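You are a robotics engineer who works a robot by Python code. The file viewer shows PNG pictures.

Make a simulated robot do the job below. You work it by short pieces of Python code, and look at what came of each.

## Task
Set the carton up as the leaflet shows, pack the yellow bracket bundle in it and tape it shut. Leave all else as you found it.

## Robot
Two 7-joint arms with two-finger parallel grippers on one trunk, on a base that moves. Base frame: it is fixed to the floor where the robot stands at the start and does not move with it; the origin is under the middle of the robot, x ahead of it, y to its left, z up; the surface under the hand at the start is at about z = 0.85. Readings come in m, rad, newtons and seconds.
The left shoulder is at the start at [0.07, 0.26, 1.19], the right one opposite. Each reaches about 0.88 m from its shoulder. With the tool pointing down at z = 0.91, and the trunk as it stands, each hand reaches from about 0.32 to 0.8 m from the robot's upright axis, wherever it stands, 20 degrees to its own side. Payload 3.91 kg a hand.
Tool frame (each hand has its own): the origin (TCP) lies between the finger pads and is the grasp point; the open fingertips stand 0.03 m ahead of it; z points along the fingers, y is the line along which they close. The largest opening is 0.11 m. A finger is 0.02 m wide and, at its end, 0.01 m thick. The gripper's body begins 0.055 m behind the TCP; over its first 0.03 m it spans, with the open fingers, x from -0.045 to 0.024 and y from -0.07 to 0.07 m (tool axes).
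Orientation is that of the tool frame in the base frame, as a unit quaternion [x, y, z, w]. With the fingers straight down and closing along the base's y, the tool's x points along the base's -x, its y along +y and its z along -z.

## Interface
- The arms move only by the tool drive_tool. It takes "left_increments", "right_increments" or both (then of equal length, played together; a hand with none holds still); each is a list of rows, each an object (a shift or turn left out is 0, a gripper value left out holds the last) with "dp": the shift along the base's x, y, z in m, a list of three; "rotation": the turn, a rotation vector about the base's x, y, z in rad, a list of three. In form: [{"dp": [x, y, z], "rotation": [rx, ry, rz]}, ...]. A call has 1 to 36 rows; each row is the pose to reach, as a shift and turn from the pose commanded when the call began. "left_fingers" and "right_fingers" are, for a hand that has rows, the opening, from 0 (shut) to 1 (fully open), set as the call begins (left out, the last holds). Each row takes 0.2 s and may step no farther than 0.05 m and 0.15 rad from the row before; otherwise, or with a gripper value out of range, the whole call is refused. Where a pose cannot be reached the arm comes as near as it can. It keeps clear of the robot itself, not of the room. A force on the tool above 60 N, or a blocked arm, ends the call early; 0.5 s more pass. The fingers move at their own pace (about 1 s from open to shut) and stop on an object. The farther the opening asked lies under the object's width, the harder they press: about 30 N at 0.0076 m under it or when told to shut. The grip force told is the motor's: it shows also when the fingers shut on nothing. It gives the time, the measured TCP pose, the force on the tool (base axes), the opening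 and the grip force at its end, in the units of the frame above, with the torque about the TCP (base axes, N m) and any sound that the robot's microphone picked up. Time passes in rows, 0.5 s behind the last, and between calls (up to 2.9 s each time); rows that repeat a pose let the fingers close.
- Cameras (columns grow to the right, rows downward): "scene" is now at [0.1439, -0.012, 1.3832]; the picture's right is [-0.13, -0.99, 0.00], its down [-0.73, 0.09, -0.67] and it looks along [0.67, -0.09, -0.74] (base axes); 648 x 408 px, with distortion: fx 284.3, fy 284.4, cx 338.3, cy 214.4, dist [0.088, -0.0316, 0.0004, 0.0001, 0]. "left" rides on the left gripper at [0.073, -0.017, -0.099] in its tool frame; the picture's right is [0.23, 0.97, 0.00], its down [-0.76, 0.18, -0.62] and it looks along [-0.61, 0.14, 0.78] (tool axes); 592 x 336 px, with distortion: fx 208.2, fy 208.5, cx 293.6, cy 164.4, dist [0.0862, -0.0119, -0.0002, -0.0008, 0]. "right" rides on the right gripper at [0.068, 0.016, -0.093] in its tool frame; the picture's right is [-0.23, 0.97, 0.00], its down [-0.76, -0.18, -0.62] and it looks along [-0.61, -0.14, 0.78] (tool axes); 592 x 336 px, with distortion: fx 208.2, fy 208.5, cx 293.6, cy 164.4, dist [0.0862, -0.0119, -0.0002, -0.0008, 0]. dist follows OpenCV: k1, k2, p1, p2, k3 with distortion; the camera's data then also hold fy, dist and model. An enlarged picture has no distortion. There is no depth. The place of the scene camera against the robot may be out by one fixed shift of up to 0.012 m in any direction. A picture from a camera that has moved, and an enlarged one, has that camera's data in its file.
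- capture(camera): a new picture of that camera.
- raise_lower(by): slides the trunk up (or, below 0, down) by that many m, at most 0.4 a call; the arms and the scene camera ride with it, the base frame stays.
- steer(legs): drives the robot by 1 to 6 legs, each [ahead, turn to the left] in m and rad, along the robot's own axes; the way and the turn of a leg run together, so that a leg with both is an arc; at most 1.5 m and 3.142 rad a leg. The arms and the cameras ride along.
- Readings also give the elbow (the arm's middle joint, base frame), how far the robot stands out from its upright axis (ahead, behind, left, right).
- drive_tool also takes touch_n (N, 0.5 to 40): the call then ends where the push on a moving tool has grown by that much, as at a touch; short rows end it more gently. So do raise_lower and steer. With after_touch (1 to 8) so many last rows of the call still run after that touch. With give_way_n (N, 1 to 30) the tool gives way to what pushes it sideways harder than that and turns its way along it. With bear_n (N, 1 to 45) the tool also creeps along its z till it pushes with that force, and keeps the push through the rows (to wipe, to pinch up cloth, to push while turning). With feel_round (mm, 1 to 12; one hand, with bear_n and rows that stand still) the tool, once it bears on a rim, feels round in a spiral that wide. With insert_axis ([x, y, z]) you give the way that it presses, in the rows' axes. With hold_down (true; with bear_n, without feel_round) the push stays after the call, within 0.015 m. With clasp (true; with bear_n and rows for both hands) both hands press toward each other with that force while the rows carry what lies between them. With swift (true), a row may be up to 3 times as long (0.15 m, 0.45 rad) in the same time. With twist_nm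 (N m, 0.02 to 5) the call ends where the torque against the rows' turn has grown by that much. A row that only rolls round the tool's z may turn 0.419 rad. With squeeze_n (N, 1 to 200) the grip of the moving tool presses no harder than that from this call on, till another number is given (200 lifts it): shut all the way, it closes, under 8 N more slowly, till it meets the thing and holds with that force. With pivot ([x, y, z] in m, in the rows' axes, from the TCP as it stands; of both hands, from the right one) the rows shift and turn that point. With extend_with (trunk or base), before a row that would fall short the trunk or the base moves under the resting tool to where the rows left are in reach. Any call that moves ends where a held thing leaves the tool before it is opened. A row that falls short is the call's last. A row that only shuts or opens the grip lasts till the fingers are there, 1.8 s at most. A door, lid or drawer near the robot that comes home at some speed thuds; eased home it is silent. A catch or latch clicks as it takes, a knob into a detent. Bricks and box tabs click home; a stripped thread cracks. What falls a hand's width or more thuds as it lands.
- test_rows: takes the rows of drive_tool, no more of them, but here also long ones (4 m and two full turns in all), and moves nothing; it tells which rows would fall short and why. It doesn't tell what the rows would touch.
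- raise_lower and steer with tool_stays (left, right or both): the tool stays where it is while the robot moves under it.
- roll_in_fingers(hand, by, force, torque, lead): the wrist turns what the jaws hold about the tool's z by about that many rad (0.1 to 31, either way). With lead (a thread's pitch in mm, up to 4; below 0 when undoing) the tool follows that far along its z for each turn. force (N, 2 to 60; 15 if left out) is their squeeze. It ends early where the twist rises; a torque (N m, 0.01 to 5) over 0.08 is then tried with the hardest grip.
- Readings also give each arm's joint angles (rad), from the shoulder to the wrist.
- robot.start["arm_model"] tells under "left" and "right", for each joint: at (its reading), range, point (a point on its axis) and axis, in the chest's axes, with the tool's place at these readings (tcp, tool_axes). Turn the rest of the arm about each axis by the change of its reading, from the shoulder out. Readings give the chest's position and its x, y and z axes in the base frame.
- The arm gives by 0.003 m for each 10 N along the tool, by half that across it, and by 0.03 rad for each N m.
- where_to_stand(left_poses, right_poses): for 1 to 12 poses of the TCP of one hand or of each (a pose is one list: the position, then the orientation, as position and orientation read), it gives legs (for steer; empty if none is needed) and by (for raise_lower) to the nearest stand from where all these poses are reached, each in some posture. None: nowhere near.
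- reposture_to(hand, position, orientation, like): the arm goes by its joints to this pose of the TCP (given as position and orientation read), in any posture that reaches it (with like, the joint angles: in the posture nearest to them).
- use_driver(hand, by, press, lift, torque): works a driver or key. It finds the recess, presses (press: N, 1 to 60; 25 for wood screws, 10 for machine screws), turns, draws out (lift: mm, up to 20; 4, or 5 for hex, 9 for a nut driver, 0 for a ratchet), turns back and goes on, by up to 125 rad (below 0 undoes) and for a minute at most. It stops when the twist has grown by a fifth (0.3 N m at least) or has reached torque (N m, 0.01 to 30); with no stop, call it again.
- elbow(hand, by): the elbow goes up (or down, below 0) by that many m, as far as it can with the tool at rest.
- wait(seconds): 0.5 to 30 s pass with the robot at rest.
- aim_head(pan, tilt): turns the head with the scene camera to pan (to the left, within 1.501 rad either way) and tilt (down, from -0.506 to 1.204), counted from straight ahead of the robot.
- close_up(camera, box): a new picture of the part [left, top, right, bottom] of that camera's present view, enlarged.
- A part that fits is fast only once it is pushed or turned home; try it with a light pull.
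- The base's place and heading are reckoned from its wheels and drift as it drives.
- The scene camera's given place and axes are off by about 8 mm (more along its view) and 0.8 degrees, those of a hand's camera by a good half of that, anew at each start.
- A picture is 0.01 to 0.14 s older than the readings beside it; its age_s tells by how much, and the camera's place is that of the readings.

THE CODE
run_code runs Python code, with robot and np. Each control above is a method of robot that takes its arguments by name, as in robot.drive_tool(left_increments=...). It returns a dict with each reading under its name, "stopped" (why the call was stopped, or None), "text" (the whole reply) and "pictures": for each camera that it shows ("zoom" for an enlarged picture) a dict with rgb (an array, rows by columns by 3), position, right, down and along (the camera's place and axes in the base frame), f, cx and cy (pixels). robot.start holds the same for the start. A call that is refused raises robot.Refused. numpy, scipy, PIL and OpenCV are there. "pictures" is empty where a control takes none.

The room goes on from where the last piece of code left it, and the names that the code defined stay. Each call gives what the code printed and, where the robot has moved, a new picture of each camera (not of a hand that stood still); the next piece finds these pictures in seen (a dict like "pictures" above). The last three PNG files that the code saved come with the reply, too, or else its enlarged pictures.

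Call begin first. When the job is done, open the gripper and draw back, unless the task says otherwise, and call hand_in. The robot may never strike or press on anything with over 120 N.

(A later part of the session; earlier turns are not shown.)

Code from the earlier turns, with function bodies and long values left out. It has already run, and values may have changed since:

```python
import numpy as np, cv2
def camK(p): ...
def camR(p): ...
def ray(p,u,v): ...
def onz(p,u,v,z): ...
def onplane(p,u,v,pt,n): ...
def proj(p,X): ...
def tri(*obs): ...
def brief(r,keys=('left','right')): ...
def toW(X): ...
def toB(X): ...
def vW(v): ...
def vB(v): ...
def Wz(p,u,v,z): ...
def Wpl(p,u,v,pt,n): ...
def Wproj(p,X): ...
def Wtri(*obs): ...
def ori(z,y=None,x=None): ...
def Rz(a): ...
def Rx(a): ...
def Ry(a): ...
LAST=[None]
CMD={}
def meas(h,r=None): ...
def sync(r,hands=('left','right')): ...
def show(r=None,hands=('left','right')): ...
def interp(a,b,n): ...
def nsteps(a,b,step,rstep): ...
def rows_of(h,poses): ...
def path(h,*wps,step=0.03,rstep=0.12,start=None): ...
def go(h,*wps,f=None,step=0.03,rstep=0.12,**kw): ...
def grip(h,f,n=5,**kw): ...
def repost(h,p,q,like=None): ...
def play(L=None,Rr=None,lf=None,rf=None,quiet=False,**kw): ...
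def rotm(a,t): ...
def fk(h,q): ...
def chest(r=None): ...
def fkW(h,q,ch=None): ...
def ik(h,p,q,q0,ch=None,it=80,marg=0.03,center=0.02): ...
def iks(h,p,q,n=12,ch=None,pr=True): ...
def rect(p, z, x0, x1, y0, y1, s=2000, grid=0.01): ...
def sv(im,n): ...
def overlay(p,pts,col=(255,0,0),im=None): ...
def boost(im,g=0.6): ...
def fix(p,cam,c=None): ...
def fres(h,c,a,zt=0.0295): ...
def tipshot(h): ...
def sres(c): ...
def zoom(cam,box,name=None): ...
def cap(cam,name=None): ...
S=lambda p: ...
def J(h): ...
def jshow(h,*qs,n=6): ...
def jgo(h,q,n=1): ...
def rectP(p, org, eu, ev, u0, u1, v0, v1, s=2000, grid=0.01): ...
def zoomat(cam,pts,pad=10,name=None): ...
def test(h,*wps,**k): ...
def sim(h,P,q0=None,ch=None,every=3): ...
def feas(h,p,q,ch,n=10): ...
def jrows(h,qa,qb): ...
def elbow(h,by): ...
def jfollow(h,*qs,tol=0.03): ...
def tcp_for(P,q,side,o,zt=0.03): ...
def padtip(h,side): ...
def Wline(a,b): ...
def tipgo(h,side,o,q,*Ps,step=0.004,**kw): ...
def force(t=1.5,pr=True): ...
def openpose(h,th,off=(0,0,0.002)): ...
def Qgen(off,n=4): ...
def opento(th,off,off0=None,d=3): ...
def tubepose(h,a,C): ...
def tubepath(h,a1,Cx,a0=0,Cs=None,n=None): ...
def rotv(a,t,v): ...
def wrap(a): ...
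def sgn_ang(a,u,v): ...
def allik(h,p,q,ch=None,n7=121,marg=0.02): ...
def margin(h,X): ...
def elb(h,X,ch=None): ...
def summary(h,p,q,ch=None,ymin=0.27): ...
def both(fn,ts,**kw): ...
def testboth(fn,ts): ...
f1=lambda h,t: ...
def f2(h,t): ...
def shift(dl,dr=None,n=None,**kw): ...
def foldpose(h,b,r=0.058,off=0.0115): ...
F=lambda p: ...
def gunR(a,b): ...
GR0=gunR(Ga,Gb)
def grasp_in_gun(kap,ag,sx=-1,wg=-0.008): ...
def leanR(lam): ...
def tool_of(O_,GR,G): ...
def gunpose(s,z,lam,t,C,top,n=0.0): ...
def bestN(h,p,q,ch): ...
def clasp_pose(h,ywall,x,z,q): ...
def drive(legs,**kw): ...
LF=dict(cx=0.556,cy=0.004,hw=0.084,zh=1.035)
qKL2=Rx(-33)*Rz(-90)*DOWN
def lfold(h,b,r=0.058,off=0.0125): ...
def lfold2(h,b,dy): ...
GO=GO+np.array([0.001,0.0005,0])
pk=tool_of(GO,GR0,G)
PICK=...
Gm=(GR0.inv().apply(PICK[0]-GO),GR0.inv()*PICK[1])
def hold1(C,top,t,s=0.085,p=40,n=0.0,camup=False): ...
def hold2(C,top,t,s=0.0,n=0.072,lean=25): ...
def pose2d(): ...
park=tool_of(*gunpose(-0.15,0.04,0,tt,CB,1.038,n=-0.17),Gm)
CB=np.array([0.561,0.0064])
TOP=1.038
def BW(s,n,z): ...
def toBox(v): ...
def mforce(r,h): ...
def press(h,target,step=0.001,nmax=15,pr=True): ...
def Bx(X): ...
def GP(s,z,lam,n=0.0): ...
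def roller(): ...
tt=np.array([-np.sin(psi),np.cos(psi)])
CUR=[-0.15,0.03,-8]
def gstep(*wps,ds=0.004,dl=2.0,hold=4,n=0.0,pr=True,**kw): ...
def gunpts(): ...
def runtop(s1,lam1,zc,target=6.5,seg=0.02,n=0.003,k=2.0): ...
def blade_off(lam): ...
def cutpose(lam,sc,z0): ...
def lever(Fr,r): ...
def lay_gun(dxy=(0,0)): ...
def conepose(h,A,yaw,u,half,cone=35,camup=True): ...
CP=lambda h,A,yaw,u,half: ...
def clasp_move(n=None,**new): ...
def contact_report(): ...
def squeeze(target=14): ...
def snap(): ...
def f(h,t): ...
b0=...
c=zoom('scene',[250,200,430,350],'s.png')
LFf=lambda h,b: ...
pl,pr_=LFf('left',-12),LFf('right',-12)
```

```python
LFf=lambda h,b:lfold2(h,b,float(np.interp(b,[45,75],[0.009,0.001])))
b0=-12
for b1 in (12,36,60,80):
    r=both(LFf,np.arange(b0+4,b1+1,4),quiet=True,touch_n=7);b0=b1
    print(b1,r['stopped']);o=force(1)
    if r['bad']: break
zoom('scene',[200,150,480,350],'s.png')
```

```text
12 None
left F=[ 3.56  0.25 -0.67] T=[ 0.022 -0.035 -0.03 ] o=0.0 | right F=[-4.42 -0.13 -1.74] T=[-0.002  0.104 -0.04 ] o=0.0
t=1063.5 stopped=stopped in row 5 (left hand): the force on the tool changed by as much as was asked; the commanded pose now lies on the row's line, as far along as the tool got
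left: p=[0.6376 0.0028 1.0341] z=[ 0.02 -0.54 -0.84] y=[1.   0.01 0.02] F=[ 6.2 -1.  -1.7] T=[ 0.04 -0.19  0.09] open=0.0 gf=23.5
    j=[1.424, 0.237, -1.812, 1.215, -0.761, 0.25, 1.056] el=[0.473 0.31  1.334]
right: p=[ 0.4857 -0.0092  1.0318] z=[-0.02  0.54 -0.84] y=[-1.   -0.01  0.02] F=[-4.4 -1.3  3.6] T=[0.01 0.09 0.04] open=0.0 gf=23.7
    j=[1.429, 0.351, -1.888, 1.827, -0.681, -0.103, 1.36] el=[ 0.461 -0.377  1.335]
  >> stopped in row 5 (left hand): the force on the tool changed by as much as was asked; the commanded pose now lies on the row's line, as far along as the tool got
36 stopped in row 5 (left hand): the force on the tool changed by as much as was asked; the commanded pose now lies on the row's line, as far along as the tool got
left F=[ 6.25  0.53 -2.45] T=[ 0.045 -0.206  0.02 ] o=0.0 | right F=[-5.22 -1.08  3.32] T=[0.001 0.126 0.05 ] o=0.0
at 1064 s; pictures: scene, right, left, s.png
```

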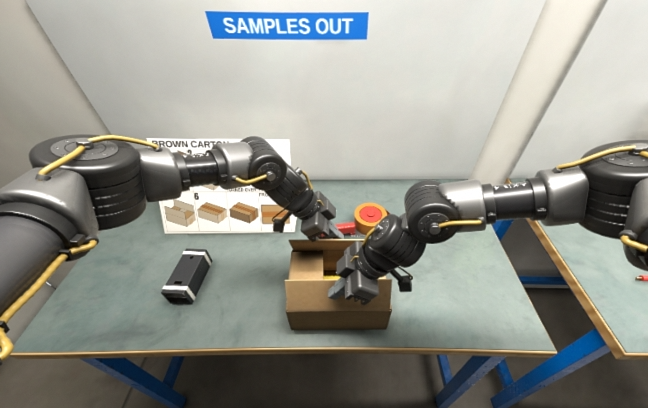

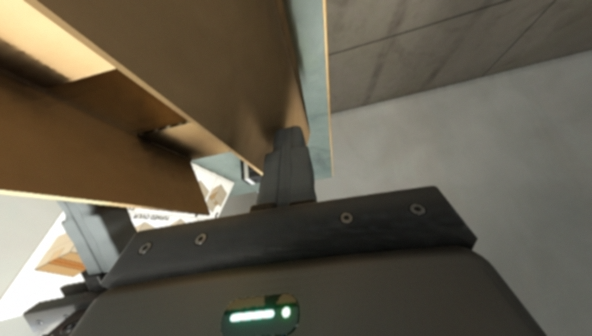

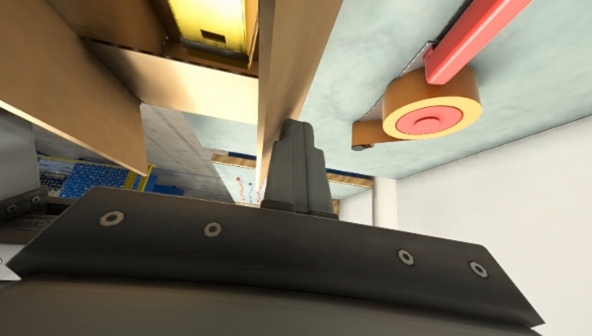

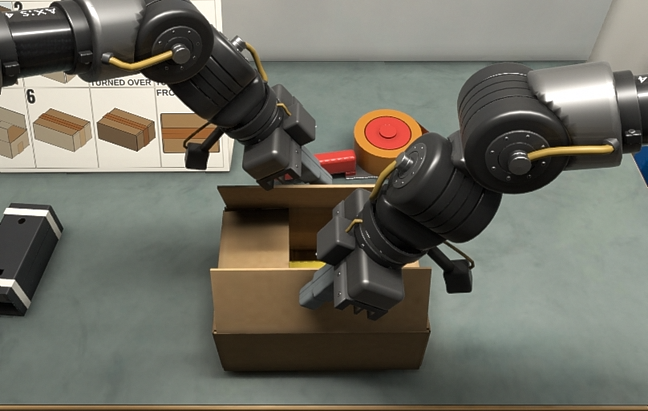

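```python
b0=24
for b1 in (44,64,80):
    r=both(LFf,np.arange(b0+4,b1+1,4),quiet=True,touch_n=14);b0=b1
    print(b1,r['stopped']);o=force(1)
    if r['bad']: break
zoom('scene',[200,150,480,350],'s.png')
```

```text
44 None
left F=[ 8.16 -0.   -0.04] T=[-0.025 -0.218  0.07 ] o=0.0 | right F=[-8.46 -0.3   0.09] T=[0.003 0.253 0.03 ] o=0.0
64 None
left F=[ 4.95 -2.61  2.97] T=[-0.102 -0.075  0.05 ] o=0.0 | right F=[-5.65  2.89  2.77] T=[0.144 0.141 0.05 ] o=0.0
80 None
left F=[ 3.7  -2.63  3.36] T=[-0.099 -0.053  0.04 ] o=0.0 | right F=[-3.68  3.    3.96] T=[0.115 0.068 0.02 ] o=0.0
at 1072 s; pictures: scene, right, left, s.png
```

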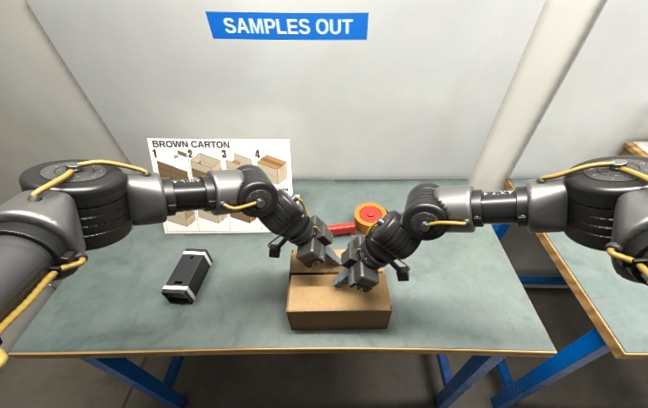

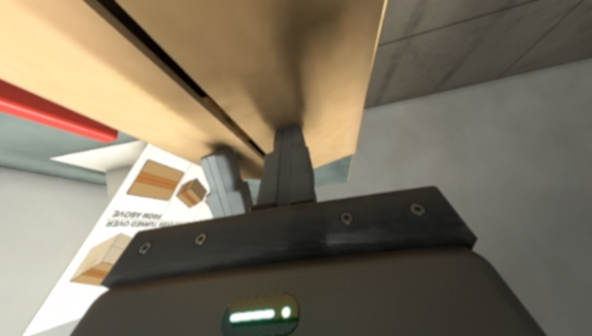

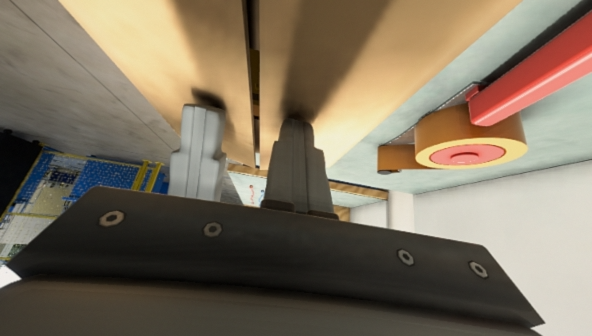

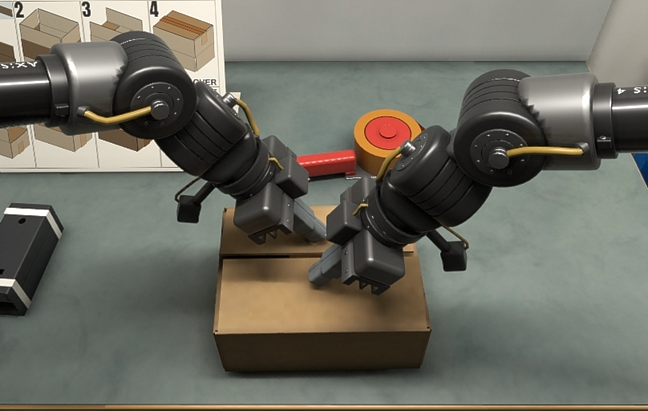

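```python
for b1 in (85,88,90,91.5,93,94.5,96):
    r=both(LFf,np.linspace(b0,b1,3)[1:],quiet=True);b0=b1
    print(b1,r['stopped'],np.round(meas('left')[0],4),np.round(meas('right')[0],4));o=force(1)
    if r['bad'] or min(o['left'][0][2],o['right'][0][2])>7 or max(o['left'][0][2],o['right'][0][2])>10: break
force(30)
zoom('scene',[200,150,480,350],'s.png')
```

```text
85 None [0.5878 0.0105 0.9937] [ 0.5333 -0.0186  0.9918]
left F=[ 2.83 -1.77  3.37] T=[-0.105 -0.034  0.02 ] o=0.0 | right F=[-3.05  1.44  3.75] T=[0.058 0.082 0.04 ] o=0.0
88 None [0.5855 0.0097 0.992 ] [ 0.535  -0.0193  0.9881]
left F=[ 2.45 -1.17  3.31] T=[-0.054 -0.059 -0.01 ] o=0.0 | right F=[-2.88  0.28  3.66] T=[0.023 0.06  0.05 ] o=0.0
90 None [0.5856 0.0108 0.9896] [ 0.5354 -0.0193  0.9872]
left F=[ 1.91 -1.07  3.04] T=[-0.054 -0.028  0.01 ] o=0.0 | right F=[-1.83  1.56  3.34] T=[0.073 0.034 0.03 ] o=0.0
91.5 None [0.5858 0.0121 0.989 ] [ 0.5352 -0.0194  0.986 ]
left F=[ 1.82 -1.31  3.18] T=[-0.058 -0.05   0.03 ] o=0.0 | right F=[-1.8   0.28  3.14] T=[-0.006  0.051  0.01 ] o=0.0
93 None [0.5855 0.0101 0.9865] [ 0.536  -0.0191  0.9849]
left F=[2.11 0.19 3.31] T=[-0.017 -0.079 -0.02 ] o=0.0 | right F=[-1.71 -1.08  6.01] T=[0.011 0.098 0.04 ] o=0.0
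94.5 None [0.5837 0.0103 0.9845] [ 0.536  -0.0192  0.9848]
left F=[1.68 0.48 3.22] T=[-0.016 -0.047  0.01 ] o=0.0 | right F=[-1.98 -0.99  8.06] T=[0.014 0.088 0.02 ] o=0.0
96 None [0.5837 0.0103 0.9843] [ 0.536  -0.0192  0.9847]
left F=[ 1.83 -0.57  5.79] T=[-0.058 -0.05   0.   ] o=0.0 | right F=[-3.19 -1.09 12.27] T=[0.029 0.072 0.04 ] o=0.0
left F=[ 2.07 -0.66  5.78] T=[-0.051 -0.069  0.01 ] o=0.0 | right F=[-3.4  -1.35 11.84] T=[0.052 0.101 0.02 ] o=0.0
at 1114 s; pictures: scene, right, left, s.png
```

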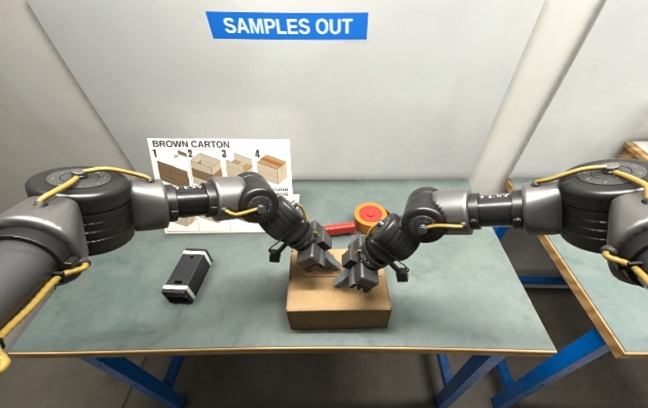

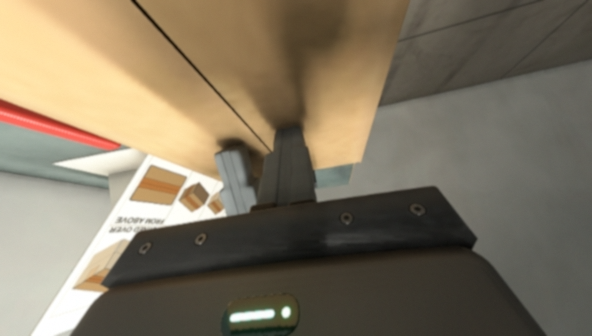

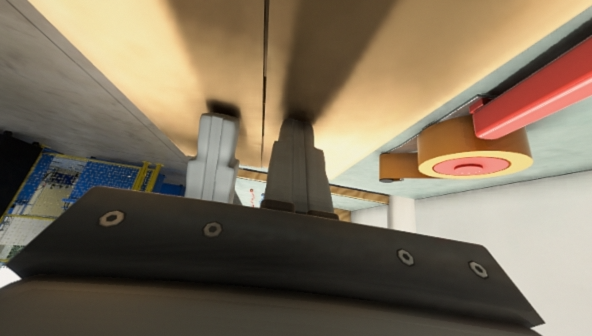

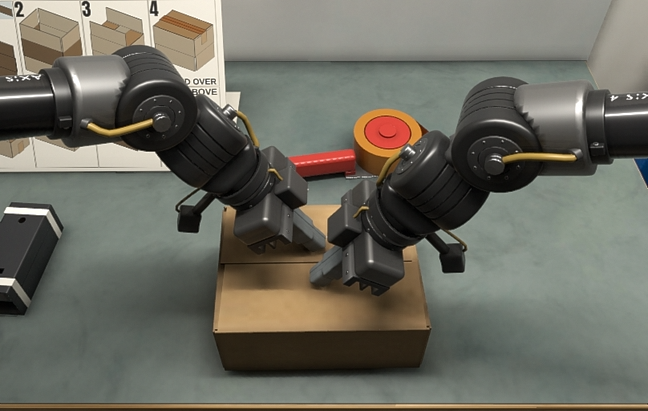

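```python
print(CB,tt,TOP,CUR,PICK[0],pk[0],Gm[0],np.round(Gm[1].as_rotvec(),3))
c=zoom('scene',[260,225,420,345])
a=rect(c,0.955,0.45,0.68,-0.15,0.14,s=2500)
l=cap('left');b=rect(l,0.955,0.45,0.68,-0.15,0.14,s=2500)
sv(np.hstack([a,b]),'a.png')
force(20)
r=both(LFf,np.linspace(96,64,9)[1:],quiet=True);force(1)
r=shift(np.array([0.01,0.03,0.05]),np.array([0.0,-0.03,0.05]),n=6,quiet=True)
r=shift(np.array([-0.06,0.17,0.06]),np.array([0.02,-0.17,0.06]),n=10)
force(1)
zoom('scene',[250,200,430,350],'s.png')
```

```text
[0.561  0.0064] [-0.0715  0.9974] 1.038 [np.float64(0.12), np.float64(0.07), np.float64(15.0)] [ 0.7956 -0.0374  0.8869] [ 0.7966 -0.0378  0.8855] [ 0.0281 -0.1806 -0.0094] [ 0.004 -0.005  1.568]
left F=[ 2.09 -0.52  5.78] T=[-0.045 -0.056  0.04 ] o=0.0 | right F=[-3.24 -1.09 11.82] T=[0.039 0.075 0.01 ] o=0.0
left F=[-0.06  0.29 -0.16] T=[-0.006 -0.013  0.03 ] o=0.0 | right F=[-0.   -0.05 -0.11] T=[ 0.042  0.034 -0.01 ] o=0.0
t=1141.1 stopped=None
left: p=[0.5453 0.2076 1.1211] z=[-0.01 -0.55 -0.84] y=[ 1.   -0.   -0.01] F=[-0.5 -0.3 -0.8] T=[ 0.01 -0.04 -0.02] open=0.0 gf=23.7
    j=[1.562, 0.846, -1.751, 1.81, -0.913, 0.284, 1.019] el=[0.381 0.512 1.392]
right: p=[ 0.5462 -0.2166  1.1184] z=[ 0.01  0.54 -0.84] y=[-1.    0.   -0.01] F=[-1.3 -0.6 -0.3] T=[ 0.01  0.03 -0.01] open=0.0 gf=22.9
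    j=[1.653, 0.81, -1.913, 1.829, -0.784, 0.278, 1.07] el=[ 0.38  -0.524  1.414]
left F=[ 0.11 -0.27 -0.12] T=[0.026 0.019 0.06 ] o=0.0 | right F=[-0.11 -0.02  0.27] T=[-0.032  0.     0.   ] o=0.0
at 1142 s; pictures: scene, right, left, a.png, s.png
```

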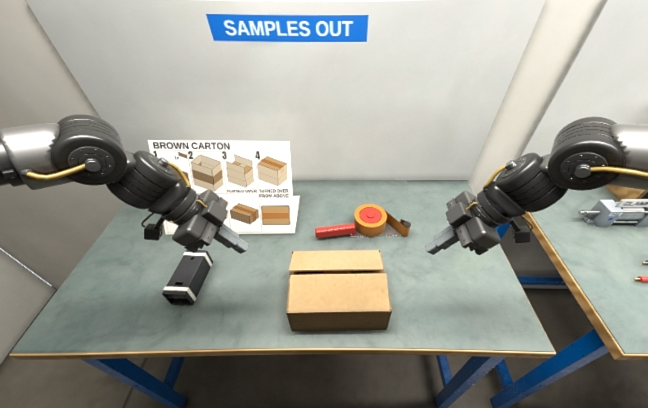

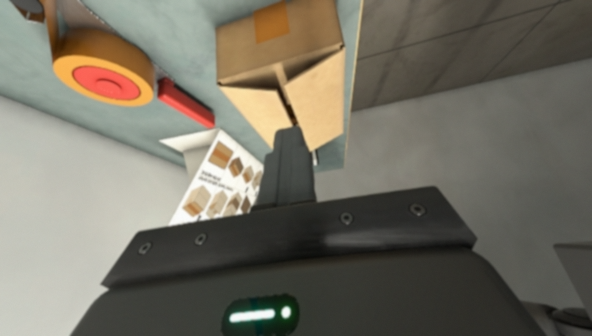

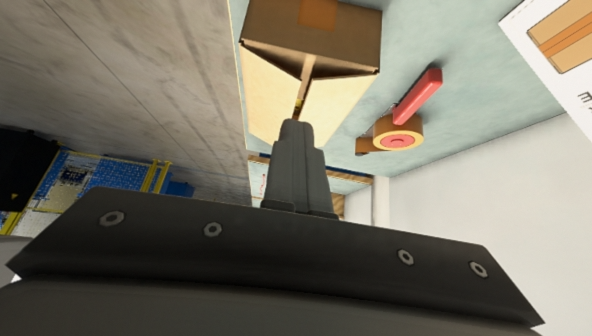

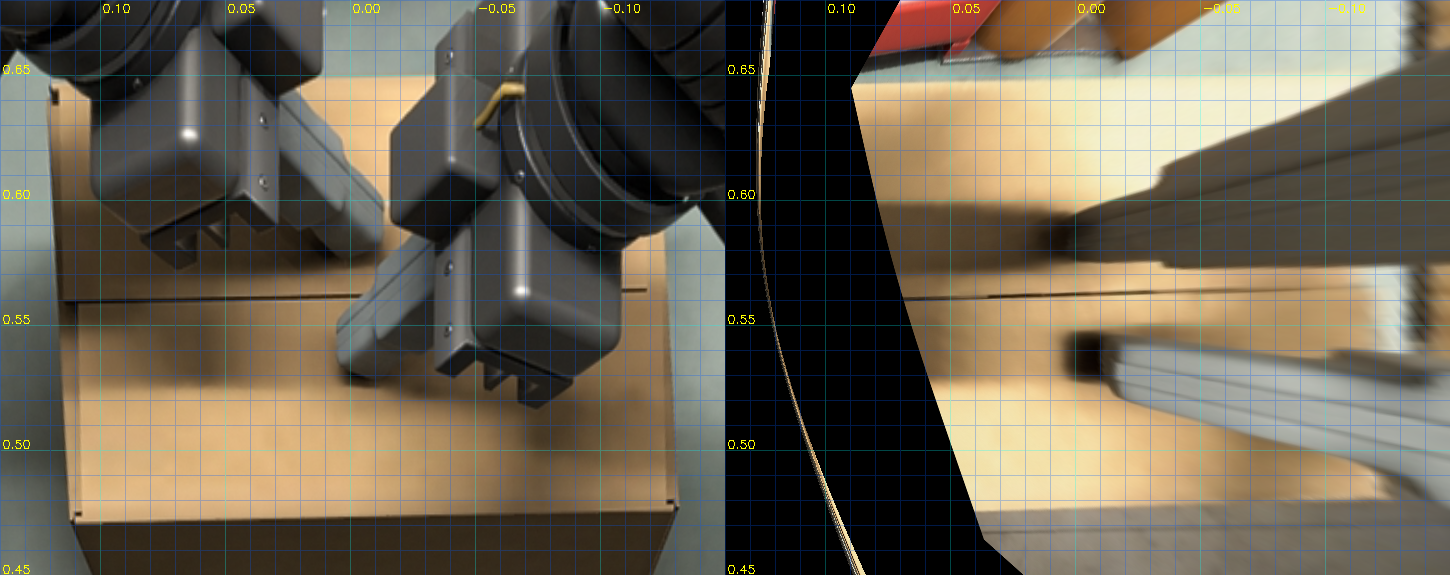

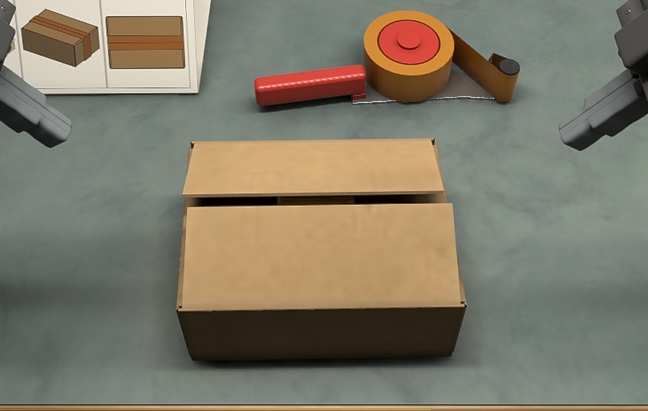

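```python
q=pk[1];print('pk x',np.round(q.apply([1,0,0]),3),'y',np.round(q.apply([0,1,0]),3),'z',np.round(q.apply([0,0,1]),3))
print('GO',GO,'GR0',np.round(GR0.as_matrix(),3))
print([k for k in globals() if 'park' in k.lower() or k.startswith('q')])
print(park if 'park' in globals() else None)
c0,C0=chest();print(c0,pose2d())
ch=(np.array([0.224,-0.005,1.29]),C0)
for p in ([0.79,-0.2,1.08],pk[0]+[0,0,0.11],pk[0]): print(p,summary('right',np.array(p),pk[1],ch))
print(summary('right',np.array([0.57,-0.22,1.18]),pk[1]))
print(summary('left',np.array([0.38,0.30,1.17]),qKL2))
```

```text
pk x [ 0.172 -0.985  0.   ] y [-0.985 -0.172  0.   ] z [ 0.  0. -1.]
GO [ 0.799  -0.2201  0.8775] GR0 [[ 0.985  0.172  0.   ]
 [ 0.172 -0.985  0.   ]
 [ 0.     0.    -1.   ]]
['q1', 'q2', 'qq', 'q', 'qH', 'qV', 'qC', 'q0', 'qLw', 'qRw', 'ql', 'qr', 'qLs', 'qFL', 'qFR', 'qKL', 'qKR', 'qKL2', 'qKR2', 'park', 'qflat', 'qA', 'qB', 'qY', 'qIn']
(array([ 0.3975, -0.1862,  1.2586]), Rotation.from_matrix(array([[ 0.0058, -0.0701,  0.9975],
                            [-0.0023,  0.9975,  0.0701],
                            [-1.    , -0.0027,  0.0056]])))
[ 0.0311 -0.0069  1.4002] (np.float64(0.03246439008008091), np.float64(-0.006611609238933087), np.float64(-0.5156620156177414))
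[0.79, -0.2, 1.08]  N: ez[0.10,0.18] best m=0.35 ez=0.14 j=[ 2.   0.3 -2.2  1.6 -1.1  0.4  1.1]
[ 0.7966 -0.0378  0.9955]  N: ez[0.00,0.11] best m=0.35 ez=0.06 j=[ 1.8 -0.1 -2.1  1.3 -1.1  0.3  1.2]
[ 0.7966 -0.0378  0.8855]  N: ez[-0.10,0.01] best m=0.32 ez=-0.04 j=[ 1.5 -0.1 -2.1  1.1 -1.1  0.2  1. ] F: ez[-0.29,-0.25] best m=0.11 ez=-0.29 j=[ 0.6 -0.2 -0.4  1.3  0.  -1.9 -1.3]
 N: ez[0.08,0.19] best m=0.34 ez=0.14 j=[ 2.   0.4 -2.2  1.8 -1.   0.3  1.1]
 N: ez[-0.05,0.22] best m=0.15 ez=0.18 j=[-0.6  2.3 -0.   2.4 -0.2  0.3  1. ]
at 1142 s; pictures: none, as the robot has not moved
```

```python
print(summary('left',np.array([0.45,0.30,1.17]),qKL2))
r=play(L=path('left',([0.45,0.30,1.17],qKL2),step=0.02),Rr=path('right',([0.60,-0.20,1.19],pk[1]),step=0.02),rf=0.35)
c0,C0=chest()
r=robot.raise_lower(by=float(1.29-c0[2]));force(1,False);sync(LAST[0]);print(chest()[0])
r=drive([[0.224-chest()[0][0],0]]);show()
```

```text
N: ez[-0.01,0.20] best m=0.35 ez=-0.01 j=[ 1.5  1.2 -1.5  2.1 -1.1  0.3  1. ]
t=1144.8 stopped=None
left: p=[0.4473 0.2986 1.1701] z=[-0.01 -0.55 -0.84] y=[ 1.   -0.   -0.01] F=[-0.6 -0.3  0.1] T=[0.01 0.   0.  ] open=0.0 gf=23.1
    j=[1.662, 1.218, -1.7, 2.133, -1.047, 0.354, 1.002] el=[0.266 0.596 1.41 ]
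right: p=[ 0.599  -0.2012  1.1885] z=[ 0.01 -0.   -1.  ] y=[-0.99 -0.17 -0.01] F=[-0.2  0.  -0.4] T=[-0.03 -0.01  0.03] open=0.0378 gf=0.2
    j=[1.927, 0.36, -2.032, 1.585, -1.232, 0.318, 1.026] el=[ 0.443 -0.378  1.513]
[ 0.0305 -0.0078  1.2898]
chest [ 0.2243 -0.0071  1.2891] heading -0.29
t=1152.0 stopped=None
left: p=[0.6395 0.2992 1.0598] z=[-0.01 -0.55 -0.84] y=[ 1.   -0.   -0.01] F=[0.6 0.5 0.2] T=[-0.01 -0.    0.02] open=0.0 gf=23.5
    j=[1.689, 1.216, -1.735, 2.133, -1.033, 0.356, 1.004] el=[0.456 0.596 1.304]
right: p=[ 0.7932 -0.2025  1.0793] z=[ 0.01 -0.   -1.  ] y=[-0.99 -0.17 -0.01] F=[-0.2  0.  -0.4] T=[ 0.    0.05 -0.05] open=0.0378 gf=0.0
    j=[1.939, 0.356, -2.053, 1.588, -1.213, 0.328, 1.033] el=[ 0.637 -0.376  1.404]
at 1152 s; pictures: scene, right, left
```

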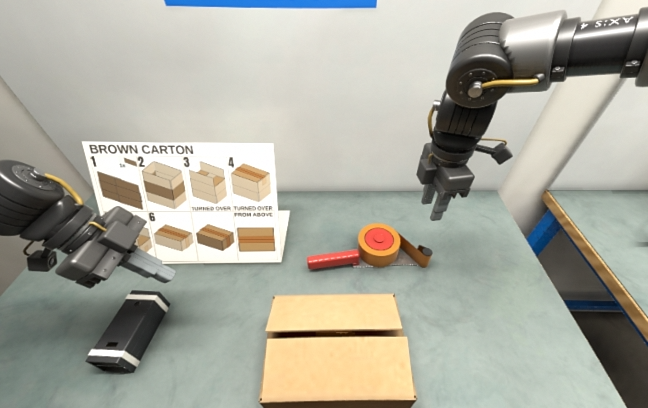

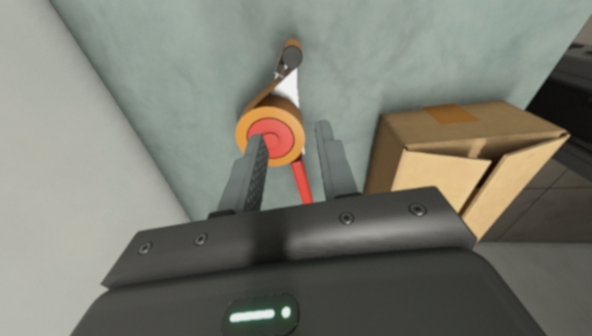

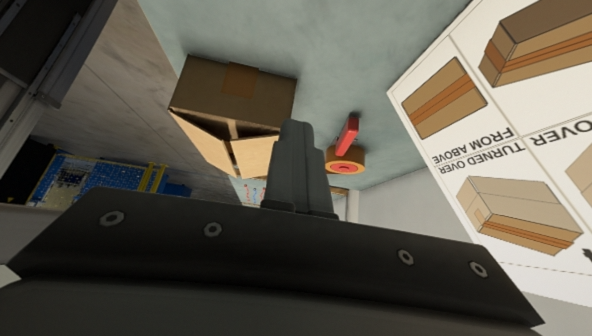

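```python
r=go('right',[0.797,-0.12,1.03],step=0.02,quiet=True);force(1,False)
pts=np.array([[0.798,-0.2206,0.903],[0.838,-0.106,0.903],[0.7765,0.073,0.89],[0.88,-0.106,0.903],[0.76,-0.1,0.85]])
c=zoomat('scene',pts,pad=14);d=cap('right')
a=rect(c,0.903,0.74,0.90,-0.26,0.10,s=3000);b=rect(d,0.903,0.74,0.90,-0.26,0.10,s=3000)
sv(np.vstack([a,boost(b)]),'a.png')
sv(c['rgb'],'s.png')
```

```text
at 1154 s; pictures: scene, right, a.png, s.png
```

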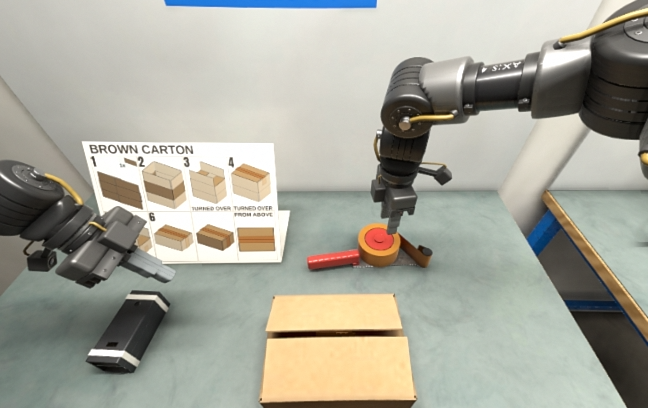

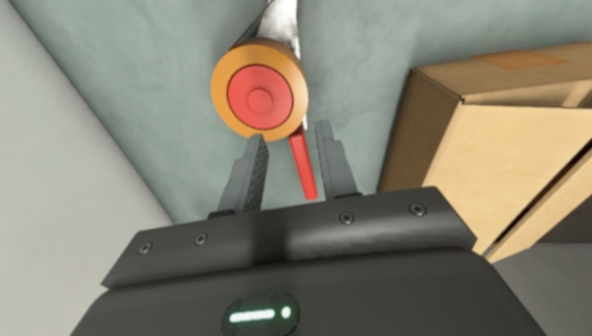

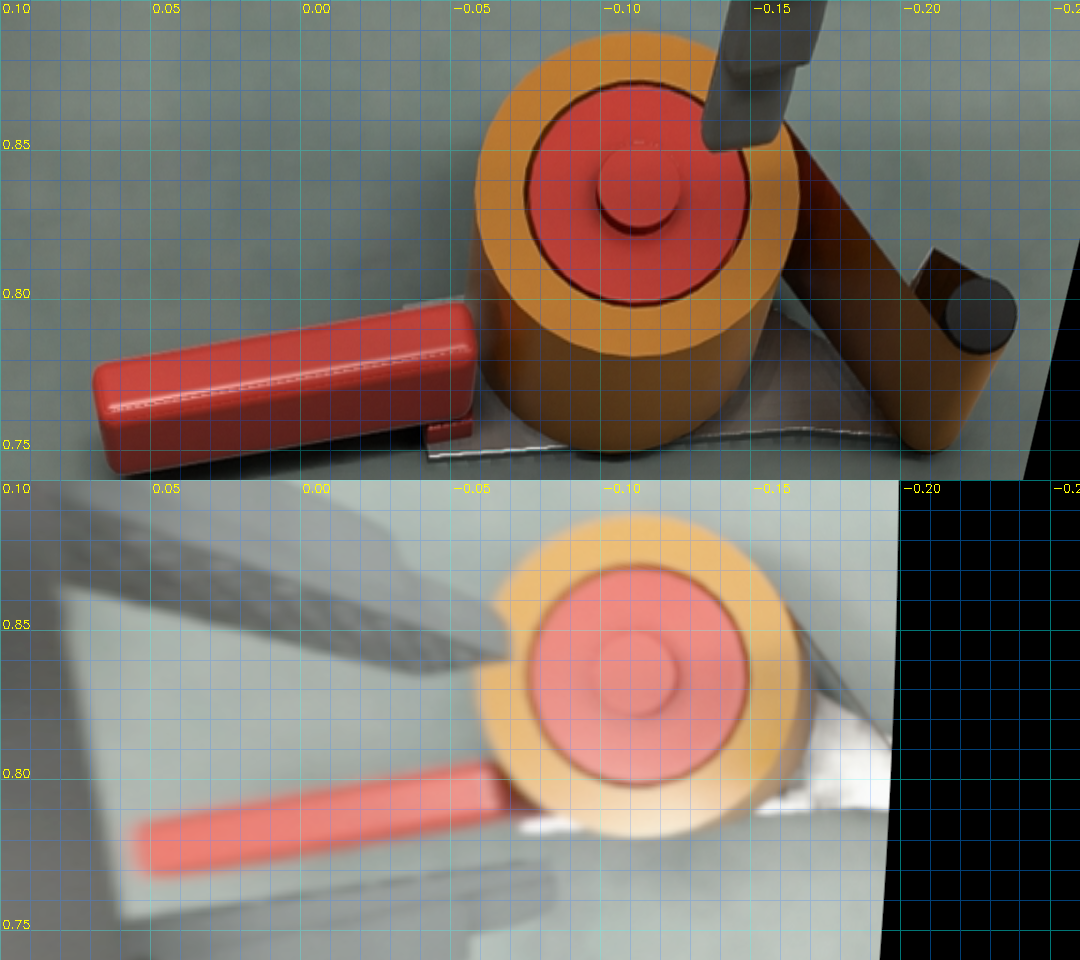

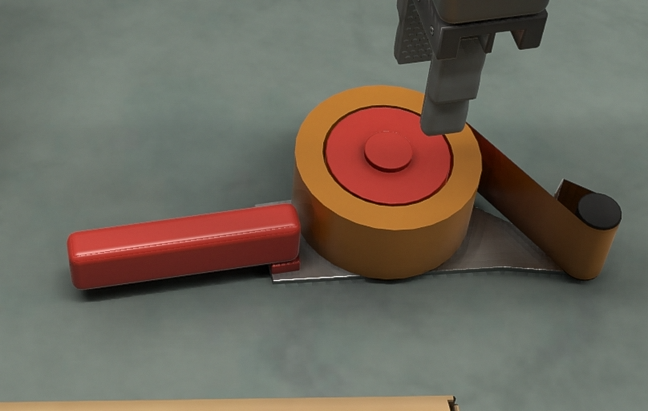

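```python
dG=np.array([-0.0033,-0.0062,0])
GO2=GO+dG;PICK1=PICK;pk2=(pk[0]+dG,pk[1])
c=cap('scene');sv(rect(c,0.8493,0.74,0.86,0.08,0.62,s=2000),'a.png')
r=go('right',pk2[0]+[0,0,0.11],step=0.02,quiet=True)
r=go('right',pk2[0],step=0.006,touch_n=4)
force(1)
zoom('scene',[290,170,470,290],'s.png')
```

```text
t=1160.5 stopped=None
right: p=[ 0.7936 -0.0429  0.8858] z=[ 0.01 -0.   -1.  ] y=[-0.99 -0.17 -0.01] F=[-0.4  0.3 -0.7] T=[0.01 0.   0.01] open=0.0378 gf=0.0
    j=[1.545, -0.08, -2.145, 1.141, -1.028, 0.194, 1.108] el=[ 0.666 -0.213  1.262]
left F=[-0.13  0.2  -0.15] T=[ 0.034 -0.042  0.01 ] o=0.0 | right F=[ 0.21  0.29 -0.1 ] T=[ 0.016  0.016 -0.01 ] o=0.0378
at 1161 s; pictures: scene, right, a.png, s.png
```

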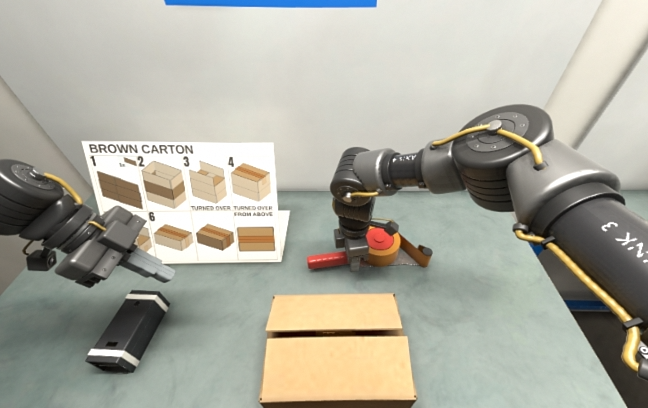

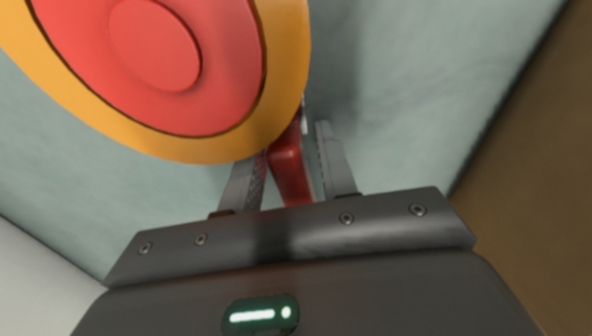

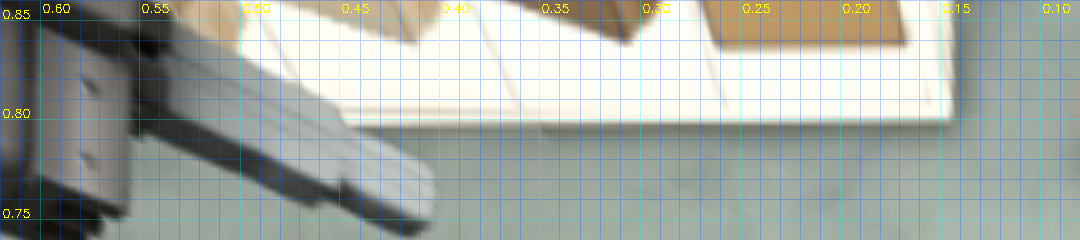

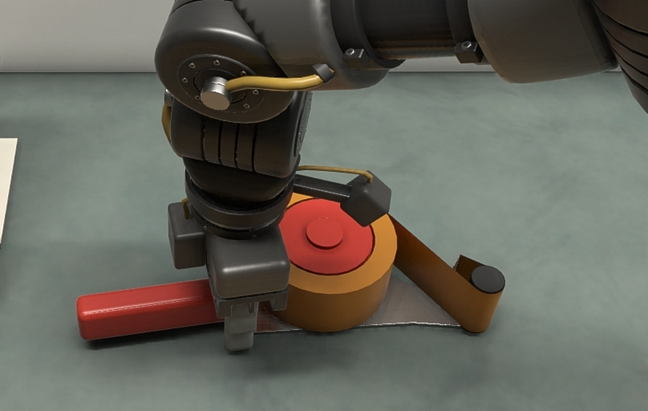

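```python
r=grip('right',0.0,8);force(1)
PICK2=meas('right');Gm_old=Gm
Gm=(GR0.inv().apply(PICK2[0]-GO2),GR0.inv()*PICK2[1]);print(Gm[0],np.round(Gm[1].as_rotvec(),3),Gm_old[0])
r=go('right',CMD['right'][0]+[0,0,0.03],step=0.006,quiet=True);force(1)
r=go('right',CMD['right'][0]+[0,0,0.10],[0.76,-0.17,1.10],step=0.02);force(1)
gp=gunpts()
pts=np.array([gp(0,0,-0.025),gp(0.056,-0.106,-0.025),gp(0,0,0.025)])
c=zoomat('scene',pts,pad=40);sv(overlay(c,pts),'s.png')
d=cap('right');sv(overlay(d,pts),'a.png')
```

```text
t=1164.3 stopped=None
right: p=[ 0.7939 -0.0429  0.8857] z=[ 0. -0. -1.] y=[-0.99 -0.17 -0.  ] F=[-0.8  0.1  0.6] T=[-0.01  0.25 -0.04] open=0.022 gf=30.0
    j=[1.543, -0.084, -2.147, 1.127, -1.031, 0.206, 1.101] el=[ 0.664 -0.213  1.259]
left F=[-0.3   0.01  0.12] T=[0.01  0.003 0.02 ] o=0.0 | right F=[-0.72 -0.4   0.2 ] T=[-0.028  0.285 -0.05 ] o=0.022
[ 0.0299 -0.1809 -0.0082] [0.    0.004 1.574] [ 0.0281 -0.1806 -0.0094]
left F=[ 0.03 -0.19 -0.38] T=[ 0.01   0.003 -0.01 ] o=0.0 | right F=[-0.18 -0.05 -4.17] T=[ 0.226  0.114 -0.01 ] o=0.022
t=1170.8 stopped=None
right: p=[ 0.7587 -0.1689  1.1013] z=[ 0.01 -0.   -1.  ] y=[-0.99 -0.17 -0.01] F=[-0.2 -0.8 -3.6] T=[0.25 0.1  0.02] open=0.022 gf=29.9
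    j=[1.984, 0.333, -1.988, 1.723, -1.239, 0.333, 1.189] el=[ 0.632 -0.366  1.426]
left F=[-0.13  0.08  0.11] T=[ 0.019  0.006 -0.03 ] o=0.0 | right F=[-0.02  0.06 -4.2 ] T=[0.232 0.127 0.   ] o=0.022
at 1172 s; pictures: scene, right, s.png, a.png
```

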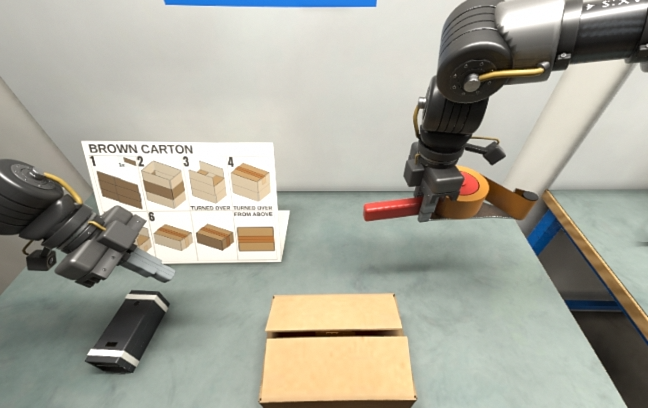

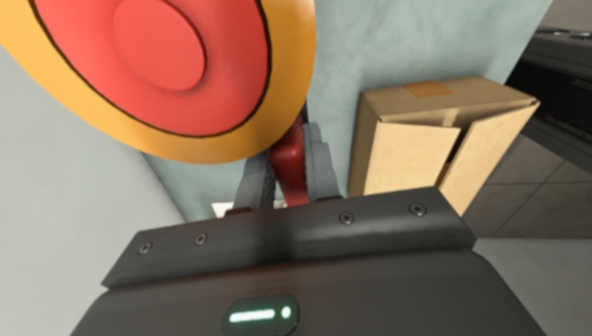

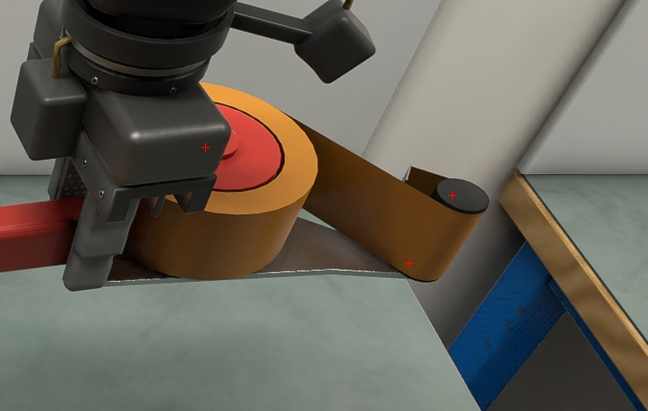

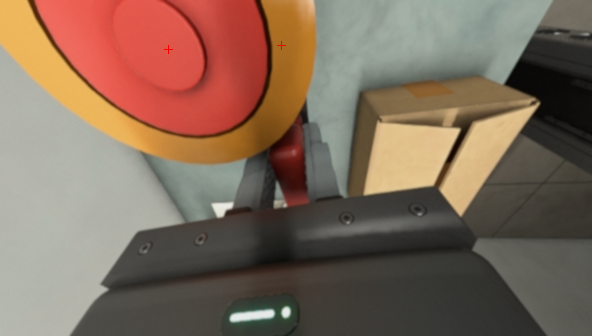

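```python
psi=np.radians(1.17);CB=np.array([0.562,-0.005]);tt=np.array([-np.sin(psi),np.cos(psi)]);TOP=0.955
keyR=[(-0.19,0.07,-8),(-0.144,-0.048,-8),(-0.12,0.01,2),(0.025,0.01,20),(0.105,0.01,52),(0.125,-0.065,56),(0.13,-0.044,30),(0.15,0.07,25)]
keyL=[hold1(CB,TOP,tt,s=0.082,p=42),hold2(CB,TOP,tt,s=0.035,n=0.068,lean=32)]
def chs(x,y,H,z): return (np.array([x,y,z]),Rz(H).as_matrix())
for H in (-43,-45.5):
    for z in (1.28,1.34,1.40):
        x,y=CB-0.57*np.array([np.cos(np.radians(H)),np.sin(np.radians(H))]);ch=chs(x,y,H,z)
        o=[bestN('right',*GP(*k),ch) for k in keyR];l=[bestN('left',*k,ch) for k in keyL]
        print(H,z,np.round([x,y],3),'R',[(round(float(a),2),None if b is None else round(float(b),2)) for a,b in o],'L',[(round(float(a),2),None if b is None else round(float(b),2)) for a,b in l])
print(LAST[0]['stands out'],LAST[0]['trunk travel left (down, up)'])
```

```text
-43 1.28 [0.145 0.384] R [(0.97, -0.14), (0.96, -0.13), (0.73, -0.27), (0.35, -0.12), (0.38, -0.32), (0.39, -0.33), (0.42, -0.29), (-1.0, None)] L [(0.38, -0.21), (0.33, 0.01)]
-43 1.34 [0.145 0.384] R [(1.03, -0.17), (0.99, -0.22), (0.8, -0.12), (0.45, -0.18), (0.42, -0.31), (0.37, -0.32), (0.54, -0.31), (0.32, -0.29)] L [(0.49, -0.27), (0.25, -0.03)]
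-43 1.4 [0.145 0.384] R [(0.95, -0.16), (0.84, -0.25), (0.91, -0.17), (0.58, -0.2), (0.48, -0.33), (0.32, -0.32), (0.55, -0.32), (0.41, -0.33)] L [(0.63, -0.32), (0.11, -0.08)]
-45.5 1.28 [0.162 0.402] R [(1.03, -0.11), (1.01, -0.13), (0.76, -0.24), (0.36, -0.08), (0.34, -0.29), (0.26, -0.29), (0.38, -0.33), (-1.0, None)] L [(0.36, -0.18), (0.41, 0.01)]
-45.5 1.34 [0.162 0.402] R [(0.98, -0.12), (0.94, -0.22), (0.84, -0.26), (0.45, -0.14), (0.49, -0.33), (0.43, -0.32), (0.51, -0.33), (0.29, -0.28)] L [(0.48, -0.29), (0.33, -0.03)]
-45.5 1.4 [0.162 0.402] R [(0.89, -0.16), (0.78, -0.24), (0.95, -0.17), (0.57, -0.22), (0.52, -0.34), (0.35, -0.32), (0.59, -0.33), (0.38, -0.31)] L [(0.62, -0.34), (0.18, -0.07)]
[0.597, 0.284, 0.676, 0.429] [-0.8, 0.14]
at 1172 s; pictures: none, as the robot has not moved
```

```python
r=go('right',[0.224+0.48,-0.007-0.21,1.135],step=0.02,quiet=True)
r=robot.raise_lower(by=float(1.41-chest()[0][2]));force(1,False);sync(LAST[0])
r=drive([[0.146-chest()[0][0],0]])
H=pose2d()[2]
r=drive([[0,np.radians(-90.5-H)]]);show();print(pose2d())
```

```text
chest [ 0.1473 -0.0073  1.4132] heading -0.32
chest [ 0.1466 -0.0081  1.4124] heading -89.89
t=1186.7 stopped=None
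left: p=[ 0.4548 -0.423   1.1823] z=[-0.55  0.01 -0.84] y=[ 0.   -1.   -0.01] F=[-0.2  0.   0.4] T=[-0.02 -0.02  0.01] open=0.0 gf=22.7
    j=[1.688, 1.215, -1.735, 2.131, -1.031, 0.354, 1.002] el=[ 0.754 -0.238  1.425]
right: p=[-0.0593 -0.4901  1.2573] z=[-0.   -0.01 -1.  ] y=[-0.18  0.98 -0.01] F=[ 0.2 -0.5 -3.6] T=[ 0.13 -0.25 -0.03] open=0.022 gf=30.5
    j=[2.128, 0.487, -2.023, 2.004, -1.21, 0.361, 1.295] el=[-0.268 -0.38   1.583]
(np.float64(0.14731187183687633), np.float64(-0.007834693096460581), np.float64(-89.61059915846076))
at 1187 s; pictures: scene, right, left
```

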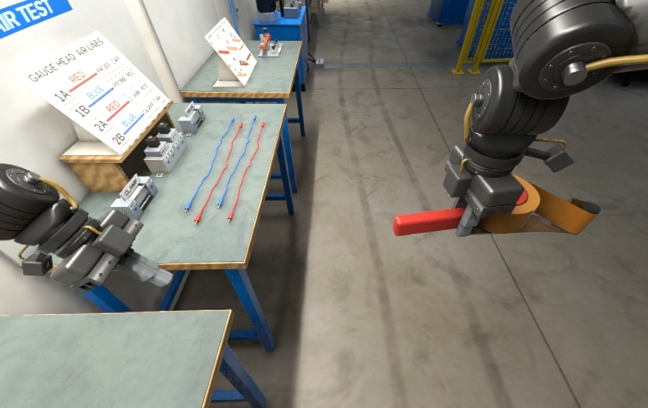

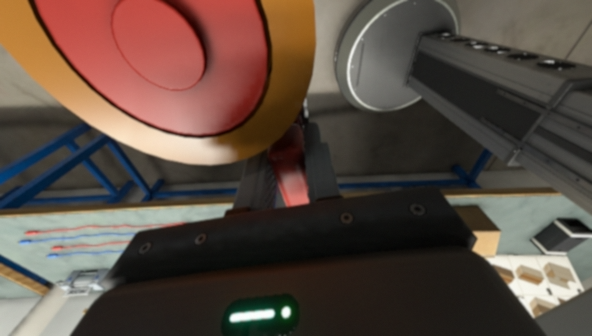

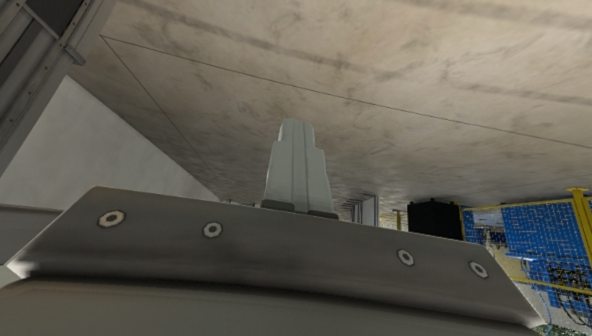

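```python
r=drive([[-0.411,0]])
H=pose2d()[2]
r=drive([[0,np.radians(-44.3-H)]]);show();print(pose2d())
```

```text
chest [0.1447 0.4041 1.4129] heading -90.27
chest [0.1459 0.4031 1.4117] heading -44.74
t=1196.4 stopped=None
left: p=[0.6585 0.3316 1.1814] z=[-0.39 -0.38 -0.84] y=[ 0.71 -0.7  -0.01] F=[-1.2  0.1  1. ] T=[-0.01  0.01 -0.02] open=0.0 gf=22.7
    j=[1.686, 1.216, -1.735, 2.131, -1.033, 0.354, 1.002] el=[0.732 0.671 1.428]
right: p=[ 0.3425 -0.0807  1.2559] z=[ 0.   -0.01 -1.  ] y=[-0.82  0.57 -0.01] F=[ 0.3 -0.1 -4.1] T=[ 0.25 -0.09  0.  ] open=0.022 gf=29.5
    j=[2.126, 0.487, -2.021, 2.005, -1.21, 0.36, 1.299] el=[ 0.118 -0.151  1.582]
(np.float64(0.14977639684858396), np.float64(0.40373519904394695), np.float64(-44.69070802020421))
at 1196 s; pictures: scene, right, left
```

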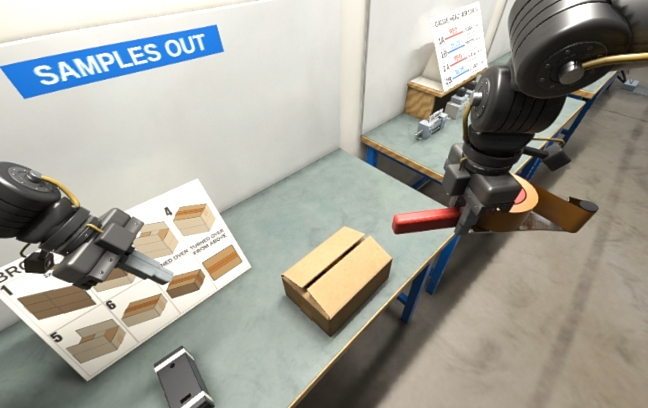

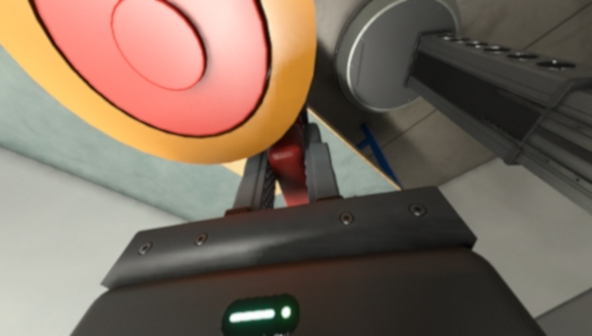

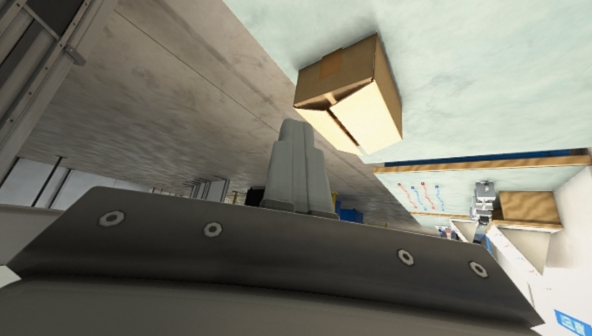

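```python
r=drive([[0.012,0]])
r=robot.raise_lower(by=float(1.35-chest()[0][2]));force(1,False);sync(LAST[0])
park2=(np.array([0.39,-0.18,1.20]),GP(0,0,0)[1])
r=test('right',park2)
if 'short' not in r['text']:
    r=go('right',park2,step=0.02,rstep=0.08)
    r=elbow('right',-0.14);force(1);sync(LAST[0]);show()
pts=np.array([BW(s,n,0) for s in(-0.124,0.124) for n in (-0.086,0.086)]+[BW(s,n,-0.105) for s in(-0.124,0.124) for n in (-0.086,0.086)])
c=zoomat('scene',pts,pad=12);sv(overlay(c,pts),'s.png');sv(rect(c,0.952,0.45,0.68,-0.15,0.14,s=2500),'a.png')
```

```text
chest [0.1538 0.3963 1.4118] heading -44.75
6 rows: every row is in reach
t=1207.3 stopped=None
right: p=[ 0.3888 -0.1801  1.2003] z=[ 1.    0.01 -0.01] y=[-0.01  1.   -0.  ] F=[-0.1 -0.3 -4.1] T=[0.12 0.05 0.02] open=0.022 gf=29.8
    j=[1.292, 1.157, -1.789, 2.04, 0.386, -0.038, 1.258] el=[-0.094 -0.195  1.295]
left F=[-0.02  0.08 -0.03] T=[0. 0. 0.] o=0.0 | right F=[ 0.02 -0.22 -3.92] T=[0.073 0.034 0.01 ] o=0.022
t=1210.3 stopped=None
left: p=[0.6667 0.3226 1.1198] z=[-0.39 -0.38 -0.84] y=[ 0.71 -0.7  -0.01] F=[-0.4 -1.   0.8] T=[0. 0. 0.] open=0.0 gf=23.4
    j=[1.682, 1.216, -1.73, 2.131, -1.033, 0.354, 1.0] el=[0.741 0.662 1.362]
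right: p=[ 0.389  -0.1795  1.2003] z=[1.   0.02 0.  ] y=[-0.02  1.    0.  ] F=[ 0.3  0.4 -3.7] T=[0.07 0.03 0.01] open=0.022 gf=29.6
    j=[0.464, 0.974, -0.546, 2.04, -0.243, -0.023, 1.107] el=[-0.104 -0.139  1.161]
at 1210 s; pictures: scene, right, left, s.png, a.png
```

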